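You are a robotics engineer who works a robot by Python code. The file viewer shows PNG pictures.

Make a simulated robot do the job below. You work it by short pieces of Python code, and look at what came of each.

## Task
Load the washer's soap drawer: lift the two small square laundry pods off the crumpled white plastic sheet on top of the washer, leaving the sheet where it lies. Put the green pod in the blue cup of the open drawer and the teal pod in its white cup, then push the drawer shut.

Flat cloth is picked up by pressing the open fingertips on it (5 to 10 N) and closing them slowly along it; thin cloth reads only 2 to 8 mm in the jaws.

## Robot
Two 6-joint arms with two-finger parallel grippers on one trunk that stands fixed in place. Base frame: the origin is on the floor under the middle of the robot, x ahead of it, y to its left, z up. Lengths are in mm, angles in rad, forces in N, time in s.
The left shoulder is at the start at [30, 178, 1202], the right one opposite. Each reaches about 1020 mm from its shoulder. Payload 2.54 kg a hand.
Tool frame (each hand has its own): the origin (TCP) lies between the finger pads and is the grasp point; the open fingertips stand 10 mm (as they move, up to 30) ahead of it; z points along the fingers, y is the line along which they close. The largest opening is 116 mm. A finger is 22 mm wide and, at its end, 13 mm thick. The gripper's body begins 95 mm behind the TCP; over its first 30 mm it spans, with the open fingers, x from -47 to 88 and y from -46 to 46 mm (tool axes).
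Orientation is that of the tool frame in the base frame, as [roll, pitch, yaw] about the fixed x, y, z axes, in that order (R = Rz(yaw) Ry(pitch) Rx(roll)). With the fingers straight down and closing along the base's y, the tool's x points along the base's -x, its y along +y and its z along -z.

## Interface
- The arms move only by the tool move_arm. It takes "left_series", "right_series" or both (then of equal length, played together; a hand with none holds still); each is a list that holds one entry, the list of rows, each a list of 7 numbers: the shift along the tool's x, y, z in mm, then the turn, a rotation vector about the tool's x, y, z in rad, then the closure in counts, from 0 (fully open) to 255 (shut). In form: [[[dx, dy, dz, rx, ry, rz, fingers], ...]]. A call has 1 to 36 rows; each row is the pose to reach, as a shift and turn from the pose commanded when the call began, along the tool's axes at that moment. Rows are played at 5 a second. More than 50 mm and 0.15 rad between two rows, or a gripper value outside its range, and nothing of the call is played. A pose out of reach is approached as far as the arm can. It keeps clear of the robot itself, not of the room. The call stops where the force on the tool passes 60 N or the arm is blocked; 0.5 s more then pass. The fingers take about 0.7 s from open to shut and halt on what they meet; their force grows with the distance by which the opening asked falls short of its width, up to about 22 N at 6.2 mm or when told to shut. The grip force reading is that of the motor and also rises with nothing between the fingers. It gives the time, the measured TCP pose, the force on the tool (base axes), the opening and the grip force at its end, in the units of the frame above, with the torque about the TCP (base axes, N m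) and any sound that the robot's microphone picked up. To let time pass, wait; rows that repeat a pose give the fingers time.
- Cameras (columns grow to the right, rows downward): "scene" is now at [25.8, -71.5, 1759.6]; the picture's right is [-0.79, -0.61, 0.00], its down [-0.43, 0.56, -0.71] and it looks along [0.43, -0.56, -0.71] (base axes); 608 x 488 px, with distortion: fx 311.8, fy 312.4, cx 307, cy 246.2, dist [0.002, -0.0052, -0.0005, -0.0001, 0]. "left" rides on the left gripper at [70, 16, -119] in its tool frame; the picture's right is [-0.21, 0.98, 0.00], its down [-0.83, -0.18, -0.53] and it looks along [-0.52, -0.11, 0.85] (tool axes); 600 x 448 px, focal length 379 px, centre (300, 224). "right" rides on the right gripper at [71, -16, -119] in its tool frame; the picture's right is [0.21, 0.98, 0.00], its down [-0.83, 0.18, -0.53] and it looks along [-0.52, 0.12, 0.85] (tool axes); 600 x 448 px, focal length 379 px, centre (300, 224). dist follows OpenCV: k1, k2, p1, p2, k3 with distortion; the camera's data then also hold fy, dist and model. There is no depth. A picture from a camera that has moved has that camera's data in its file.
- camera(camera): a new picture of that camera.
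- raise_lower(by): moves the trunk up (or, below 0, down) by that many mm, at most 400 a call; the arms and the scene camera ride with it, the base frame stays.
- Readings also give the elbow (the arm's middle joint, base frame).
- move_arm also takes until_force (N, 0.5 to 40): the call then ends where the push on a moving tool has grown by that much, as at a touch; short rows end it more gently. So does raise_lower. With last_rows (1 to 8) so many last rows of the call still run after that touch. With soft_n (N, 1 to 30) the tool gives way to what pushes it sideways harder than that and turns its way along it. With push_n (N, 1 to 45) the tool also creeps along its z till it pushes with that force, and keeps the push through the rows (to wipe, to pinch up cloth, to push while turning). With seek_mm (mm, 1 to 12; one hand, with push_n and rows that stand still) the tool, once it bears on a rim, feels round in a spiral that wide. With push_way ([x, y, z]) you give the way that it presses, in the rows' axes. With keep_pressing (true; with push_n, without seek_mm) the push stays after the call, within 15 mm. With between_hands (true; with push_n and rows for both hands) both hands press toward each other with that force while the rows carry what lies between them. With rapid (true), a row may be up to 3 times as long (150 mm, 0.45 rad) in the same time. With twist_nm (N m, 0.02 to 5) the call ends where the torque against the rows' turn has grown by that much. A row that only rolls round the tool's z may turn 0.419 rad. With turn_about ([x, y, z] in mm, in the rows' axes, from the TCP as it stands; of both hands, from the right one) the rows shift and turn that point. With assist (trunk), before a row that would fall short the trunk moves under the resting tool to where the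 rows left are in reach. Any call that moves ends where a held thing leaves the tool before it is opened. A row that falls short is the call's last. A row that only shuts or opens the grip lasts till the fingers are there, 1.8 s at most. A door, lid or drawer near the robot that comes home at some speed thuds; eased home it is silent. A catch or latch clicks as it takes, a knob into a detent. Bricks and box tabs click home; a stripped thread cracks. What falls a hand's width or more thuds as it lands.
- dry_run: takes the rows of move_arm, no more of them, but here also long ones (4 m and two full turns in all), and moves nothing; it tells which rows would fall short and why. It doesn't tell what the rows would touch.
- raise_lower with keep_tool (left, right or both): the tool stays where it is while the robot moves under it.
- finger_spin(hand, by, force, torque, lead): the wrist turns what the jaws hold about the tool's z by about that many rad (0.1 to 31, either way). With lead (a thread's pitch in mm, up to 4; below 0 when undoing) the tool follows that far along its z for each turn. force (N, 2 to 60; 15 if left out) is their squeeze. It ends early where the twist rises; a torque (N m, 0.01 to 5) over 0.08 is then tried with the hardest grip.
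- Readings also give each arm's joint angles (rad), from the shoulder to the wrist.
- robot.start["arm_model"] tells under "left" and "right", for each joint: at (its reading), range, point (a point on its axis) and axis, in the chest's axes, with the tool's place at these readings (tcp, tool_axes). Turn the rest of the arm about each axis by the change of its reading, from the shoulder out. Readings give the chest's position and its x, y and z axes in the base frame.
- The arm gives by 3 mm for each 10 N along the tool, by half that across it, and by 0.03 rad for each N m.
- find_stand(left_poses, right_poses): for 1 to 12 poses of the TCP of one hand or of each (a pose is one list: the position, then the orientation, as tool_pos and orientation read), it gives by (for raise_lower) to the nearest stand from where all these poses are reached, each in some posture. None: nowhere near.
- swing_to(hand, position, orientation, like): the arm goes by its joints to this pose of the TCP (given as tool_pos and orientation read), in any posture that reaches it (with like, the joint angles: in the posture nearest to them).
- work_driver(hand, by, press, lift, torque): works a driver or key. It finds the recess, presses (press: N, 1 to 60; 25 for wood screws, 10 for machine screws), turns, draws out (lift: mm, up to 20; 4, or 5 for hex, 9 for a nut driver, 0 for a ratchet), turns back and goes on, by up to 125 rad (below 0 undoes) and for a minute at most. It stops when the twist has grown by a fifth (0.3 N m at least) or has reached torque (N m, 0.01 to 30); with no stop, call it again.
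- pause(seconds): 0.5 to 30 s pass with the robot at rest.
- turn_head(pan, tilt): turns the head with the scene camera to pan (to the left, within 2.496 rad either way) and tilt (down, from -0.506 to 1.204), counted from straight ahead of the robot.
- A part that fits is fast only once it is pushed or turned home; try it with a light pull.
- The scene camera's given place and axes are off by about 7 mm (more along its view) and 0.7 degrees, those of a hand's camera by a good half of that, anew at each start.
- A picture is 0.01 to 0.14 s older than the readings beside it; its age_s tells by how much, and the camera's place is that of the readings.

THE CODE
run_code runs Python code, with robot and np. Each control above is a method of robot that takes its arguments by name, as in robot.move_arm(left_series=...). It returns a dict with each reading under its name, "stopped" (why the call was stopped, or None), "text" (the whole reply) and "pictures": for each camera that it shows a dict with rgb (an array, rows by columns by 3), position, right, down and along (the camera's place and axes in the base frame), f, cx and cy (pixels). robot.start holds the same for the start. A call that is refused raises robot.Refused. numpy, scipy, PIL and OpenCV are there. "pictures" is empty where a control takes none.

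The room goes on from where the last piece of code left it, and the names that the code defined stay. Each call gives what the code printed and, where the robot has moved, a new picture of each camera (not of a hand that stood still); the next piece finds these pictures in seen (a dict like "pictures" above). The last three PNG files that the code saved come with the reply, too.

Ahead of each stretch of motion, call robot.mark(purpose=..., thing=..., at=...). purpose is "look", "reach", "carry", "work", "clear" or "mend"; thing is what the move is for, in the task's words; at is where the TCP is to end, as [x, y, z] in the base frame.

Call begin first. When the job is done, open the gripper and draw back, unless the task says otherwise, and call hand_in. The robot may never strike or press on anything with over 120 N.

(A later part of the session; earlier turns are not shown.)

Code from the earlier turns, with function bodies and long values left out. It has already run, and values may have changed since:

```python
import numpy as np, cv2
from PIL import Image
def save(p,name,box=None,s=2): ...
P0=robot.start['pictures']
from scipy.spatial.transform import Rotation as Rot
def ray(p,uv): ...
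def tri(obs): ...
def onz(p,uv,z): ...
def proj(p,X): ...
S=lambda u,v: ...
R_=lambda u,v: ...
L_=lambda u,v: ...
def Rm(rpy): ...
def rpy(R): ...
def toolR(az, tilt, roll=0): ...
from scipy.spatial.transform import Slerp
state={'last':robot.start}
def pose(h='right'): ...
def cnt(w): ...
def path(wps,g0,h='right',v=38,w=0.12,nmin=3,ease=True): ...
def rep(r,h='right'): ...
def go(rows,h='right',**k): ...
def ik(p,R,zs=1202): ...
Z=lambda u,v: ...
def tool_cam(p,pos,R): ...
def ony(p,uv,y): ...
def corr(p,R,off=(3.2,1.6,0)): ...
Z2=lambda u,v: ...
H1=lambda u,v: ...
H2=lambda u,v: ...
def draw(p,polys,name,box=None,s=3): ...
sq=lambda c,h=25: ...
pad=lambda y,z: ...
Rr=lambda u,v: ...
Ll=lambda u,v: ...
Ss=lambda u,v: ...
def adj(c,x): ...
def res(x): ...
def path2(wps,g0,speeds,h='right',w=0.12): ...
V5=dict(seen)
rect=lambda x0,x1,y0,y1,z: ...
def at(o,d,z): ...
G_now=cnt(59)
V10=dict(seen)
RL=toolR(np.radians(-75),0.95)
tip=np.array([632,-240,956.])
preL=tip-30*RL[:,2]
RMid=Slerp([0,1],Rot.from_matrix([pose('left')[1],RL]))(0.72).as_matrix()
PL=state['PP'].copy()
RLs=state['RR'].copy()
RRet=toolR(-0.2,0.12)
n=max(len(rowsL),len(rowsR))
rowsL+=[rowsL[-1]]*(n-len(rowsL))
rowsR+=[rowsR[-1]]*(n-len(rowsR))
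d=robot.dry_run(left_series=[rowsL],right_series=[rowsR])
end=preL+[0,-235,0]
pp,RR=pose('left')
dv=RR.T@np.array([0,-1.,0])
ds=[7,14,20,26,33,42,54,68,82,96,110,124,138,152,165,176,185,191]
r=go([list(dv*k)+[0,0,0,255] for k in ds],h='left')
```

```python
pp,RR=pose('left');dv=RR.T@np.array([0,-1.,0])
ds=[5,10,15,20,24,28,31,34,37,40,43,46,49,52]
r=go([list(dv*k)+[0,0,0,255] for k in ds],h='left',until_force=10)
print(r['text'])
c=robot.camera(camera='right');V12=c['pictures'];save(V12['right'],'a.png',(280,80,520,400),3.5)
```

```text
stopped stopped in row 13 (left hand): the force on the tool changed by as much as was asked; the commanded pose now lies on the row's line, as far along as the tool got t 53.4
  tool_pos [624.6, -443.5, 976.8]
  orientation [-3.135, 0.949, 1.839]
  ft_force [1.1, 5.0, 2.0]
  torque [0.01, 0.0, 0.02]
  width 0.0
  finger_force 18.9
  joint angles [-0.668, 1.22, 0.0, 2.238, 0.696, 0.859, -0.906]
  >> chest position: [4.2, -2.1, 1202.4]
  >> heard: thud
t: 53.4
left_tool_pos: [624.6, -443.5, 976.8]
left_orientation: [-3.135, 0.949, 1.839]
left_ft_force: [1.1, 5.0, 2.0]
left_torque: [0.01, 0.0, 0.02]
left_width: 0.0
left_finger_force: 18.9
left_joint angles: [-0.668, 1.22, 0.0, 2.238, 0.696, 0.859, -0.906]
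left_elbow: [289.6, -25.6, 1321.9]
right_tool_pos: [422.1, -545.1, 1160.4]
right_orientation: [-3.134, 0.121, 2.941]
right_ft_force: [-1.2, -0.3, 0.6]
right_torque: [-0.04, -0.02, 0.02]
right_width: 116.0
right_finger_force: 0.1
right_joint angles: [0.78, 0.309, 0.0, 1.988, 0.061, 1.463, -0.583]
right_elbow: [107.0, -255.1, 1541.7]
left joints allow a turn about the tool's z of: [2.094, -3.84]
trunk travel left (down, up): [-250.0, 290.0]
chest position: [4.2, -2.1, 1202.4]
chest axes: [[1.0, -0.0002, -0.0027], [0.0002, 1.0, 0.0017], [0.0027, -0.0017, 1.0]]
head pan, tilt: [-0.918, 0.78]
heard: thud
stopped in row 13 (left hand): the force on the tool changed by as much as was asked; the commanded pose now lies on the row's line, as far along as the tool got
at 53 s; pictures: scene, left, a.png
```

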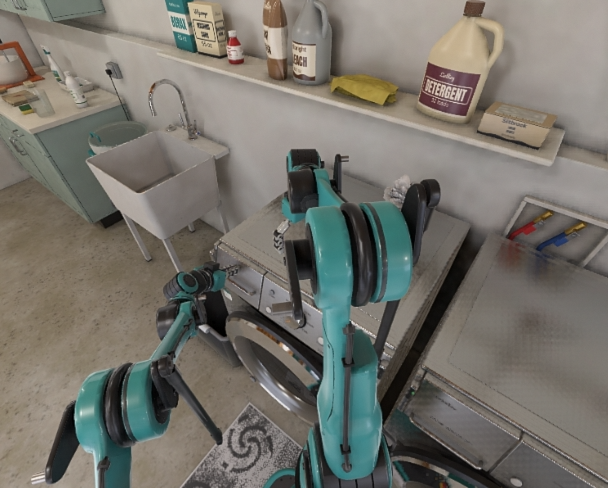

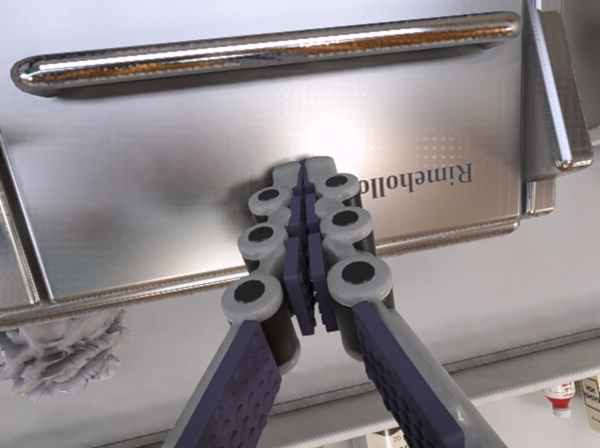

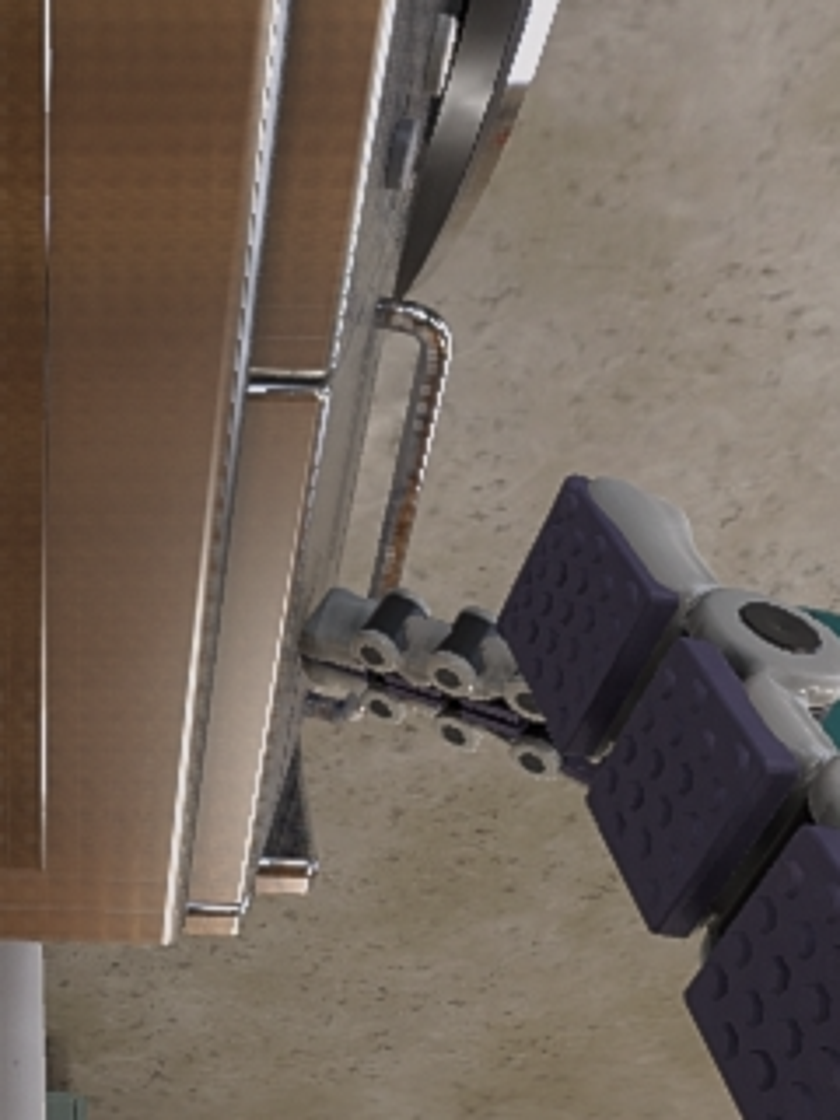

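```python
pp,RR=pose('left')
endL=pp+[-45,170,90]
robot.mark(purpose='clear',thing='shut soap drawer',at=list(endL))
rows=path2([(pp+[-4,40,12],RR,255),(endL,RR,0)],255,[16,30],h='left')
r=go(rows,h='left')
V13=robot.camera(camera='scene')['pictures'];V14=robot.camera(camera='right')['pictures']
save(V14['right'],'a.png',(280,80,520,400),3.5)
a=np.hstack([P0['scene']['rgb'],V13['scene']['rgb']]);Image.fromarray(a).resize((1824,732),Image.BICUBIC).save('b.png')
a=np.hstack([V[k]['rgb'][160:245,365:445] for V,k in((P0,'scene'),(V5,'scene'),(V10,'scene'),(V13,'scene'))]);Image.fromarray(a).resize((1600,425),Image.BICUBIC).save('c.png')
```

```text
stopped None t 55.8
  tool_pos [581.3, -275.2, 1066.2]
  orientation [-3.137, 0.95, 1.836]
  ft_force [0.2, 0.4, -0.5]
  torque [-0.01, -0.04, 0.0]
  width 115.7
  finger_force 0.1
  joint angles [-0.482, 0.764, 0.0, 2.424, 0.801, 0.986, -1.08]
  >> chest position: [4.1, -2.3, 1202.3]
at 56 s; pictures: scene, left, a.png, b.png, c.png
```

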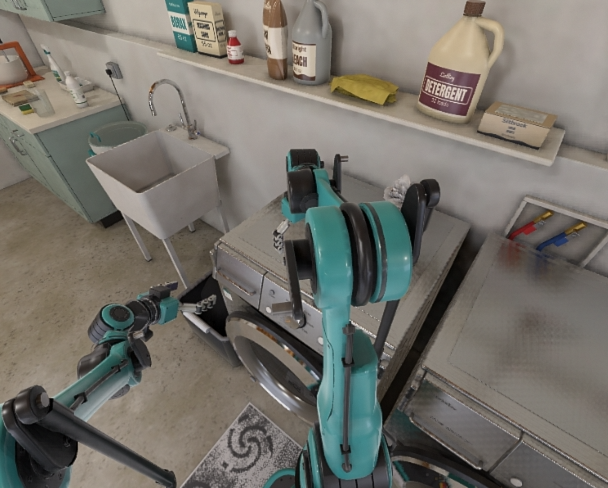

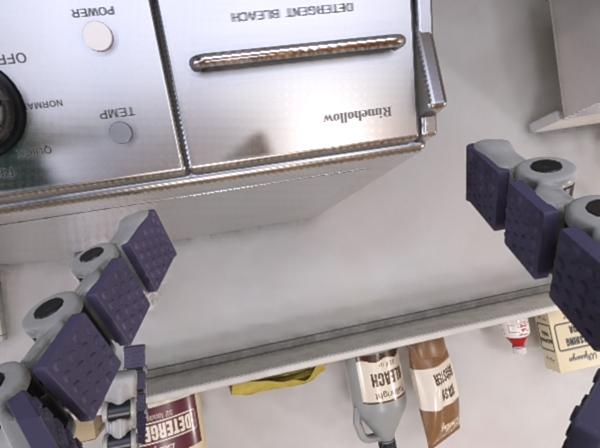

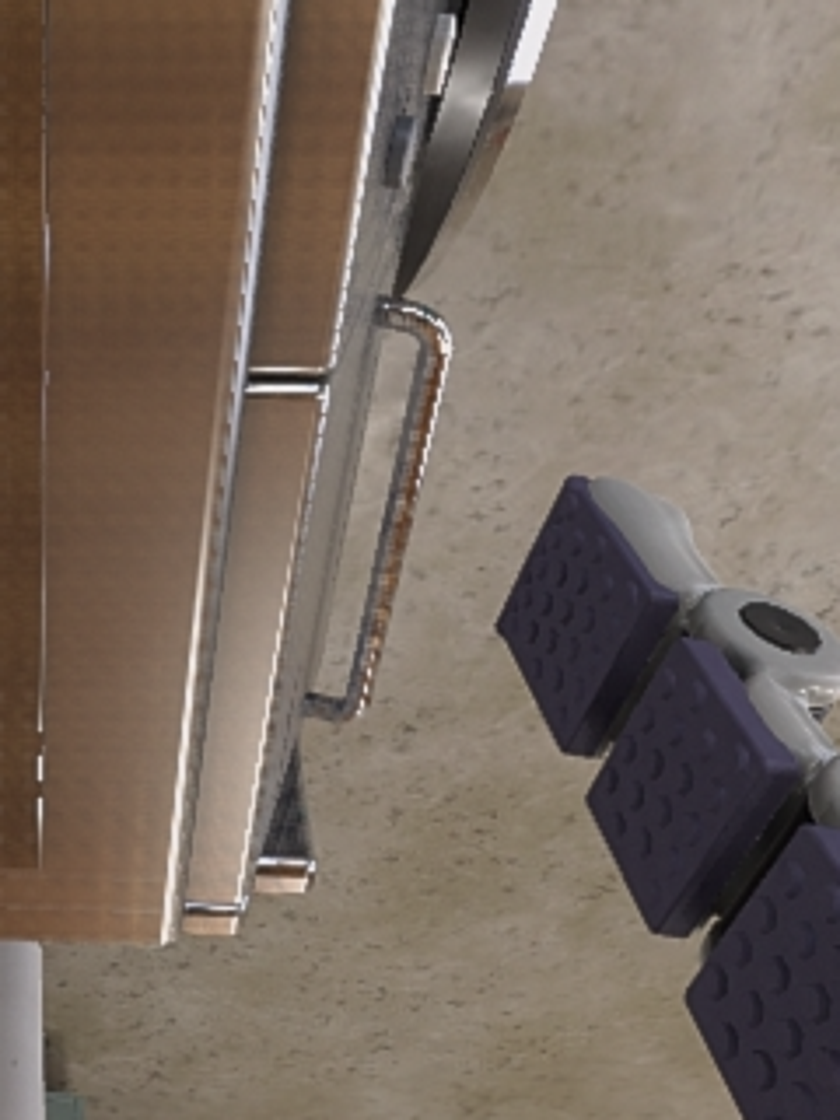

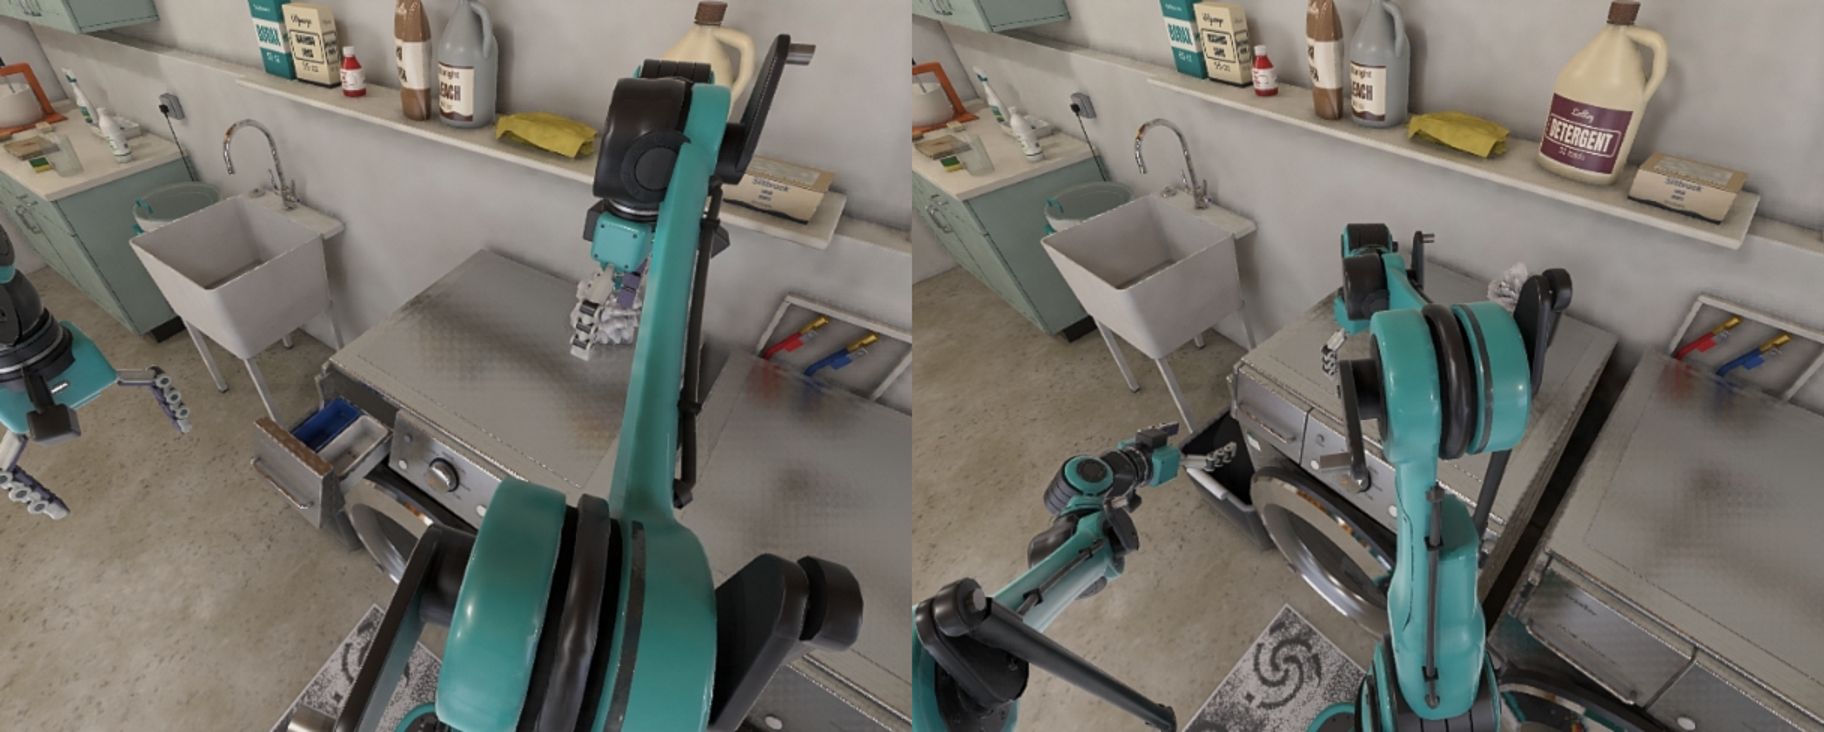

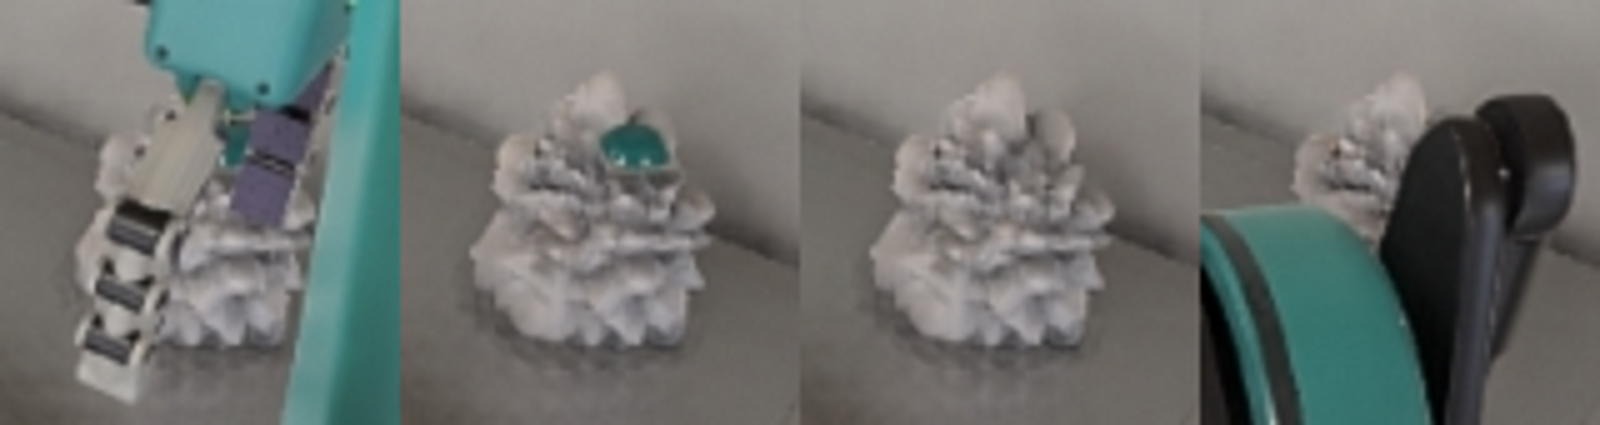

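Request:
hand_in()

```text
Handed in.
```

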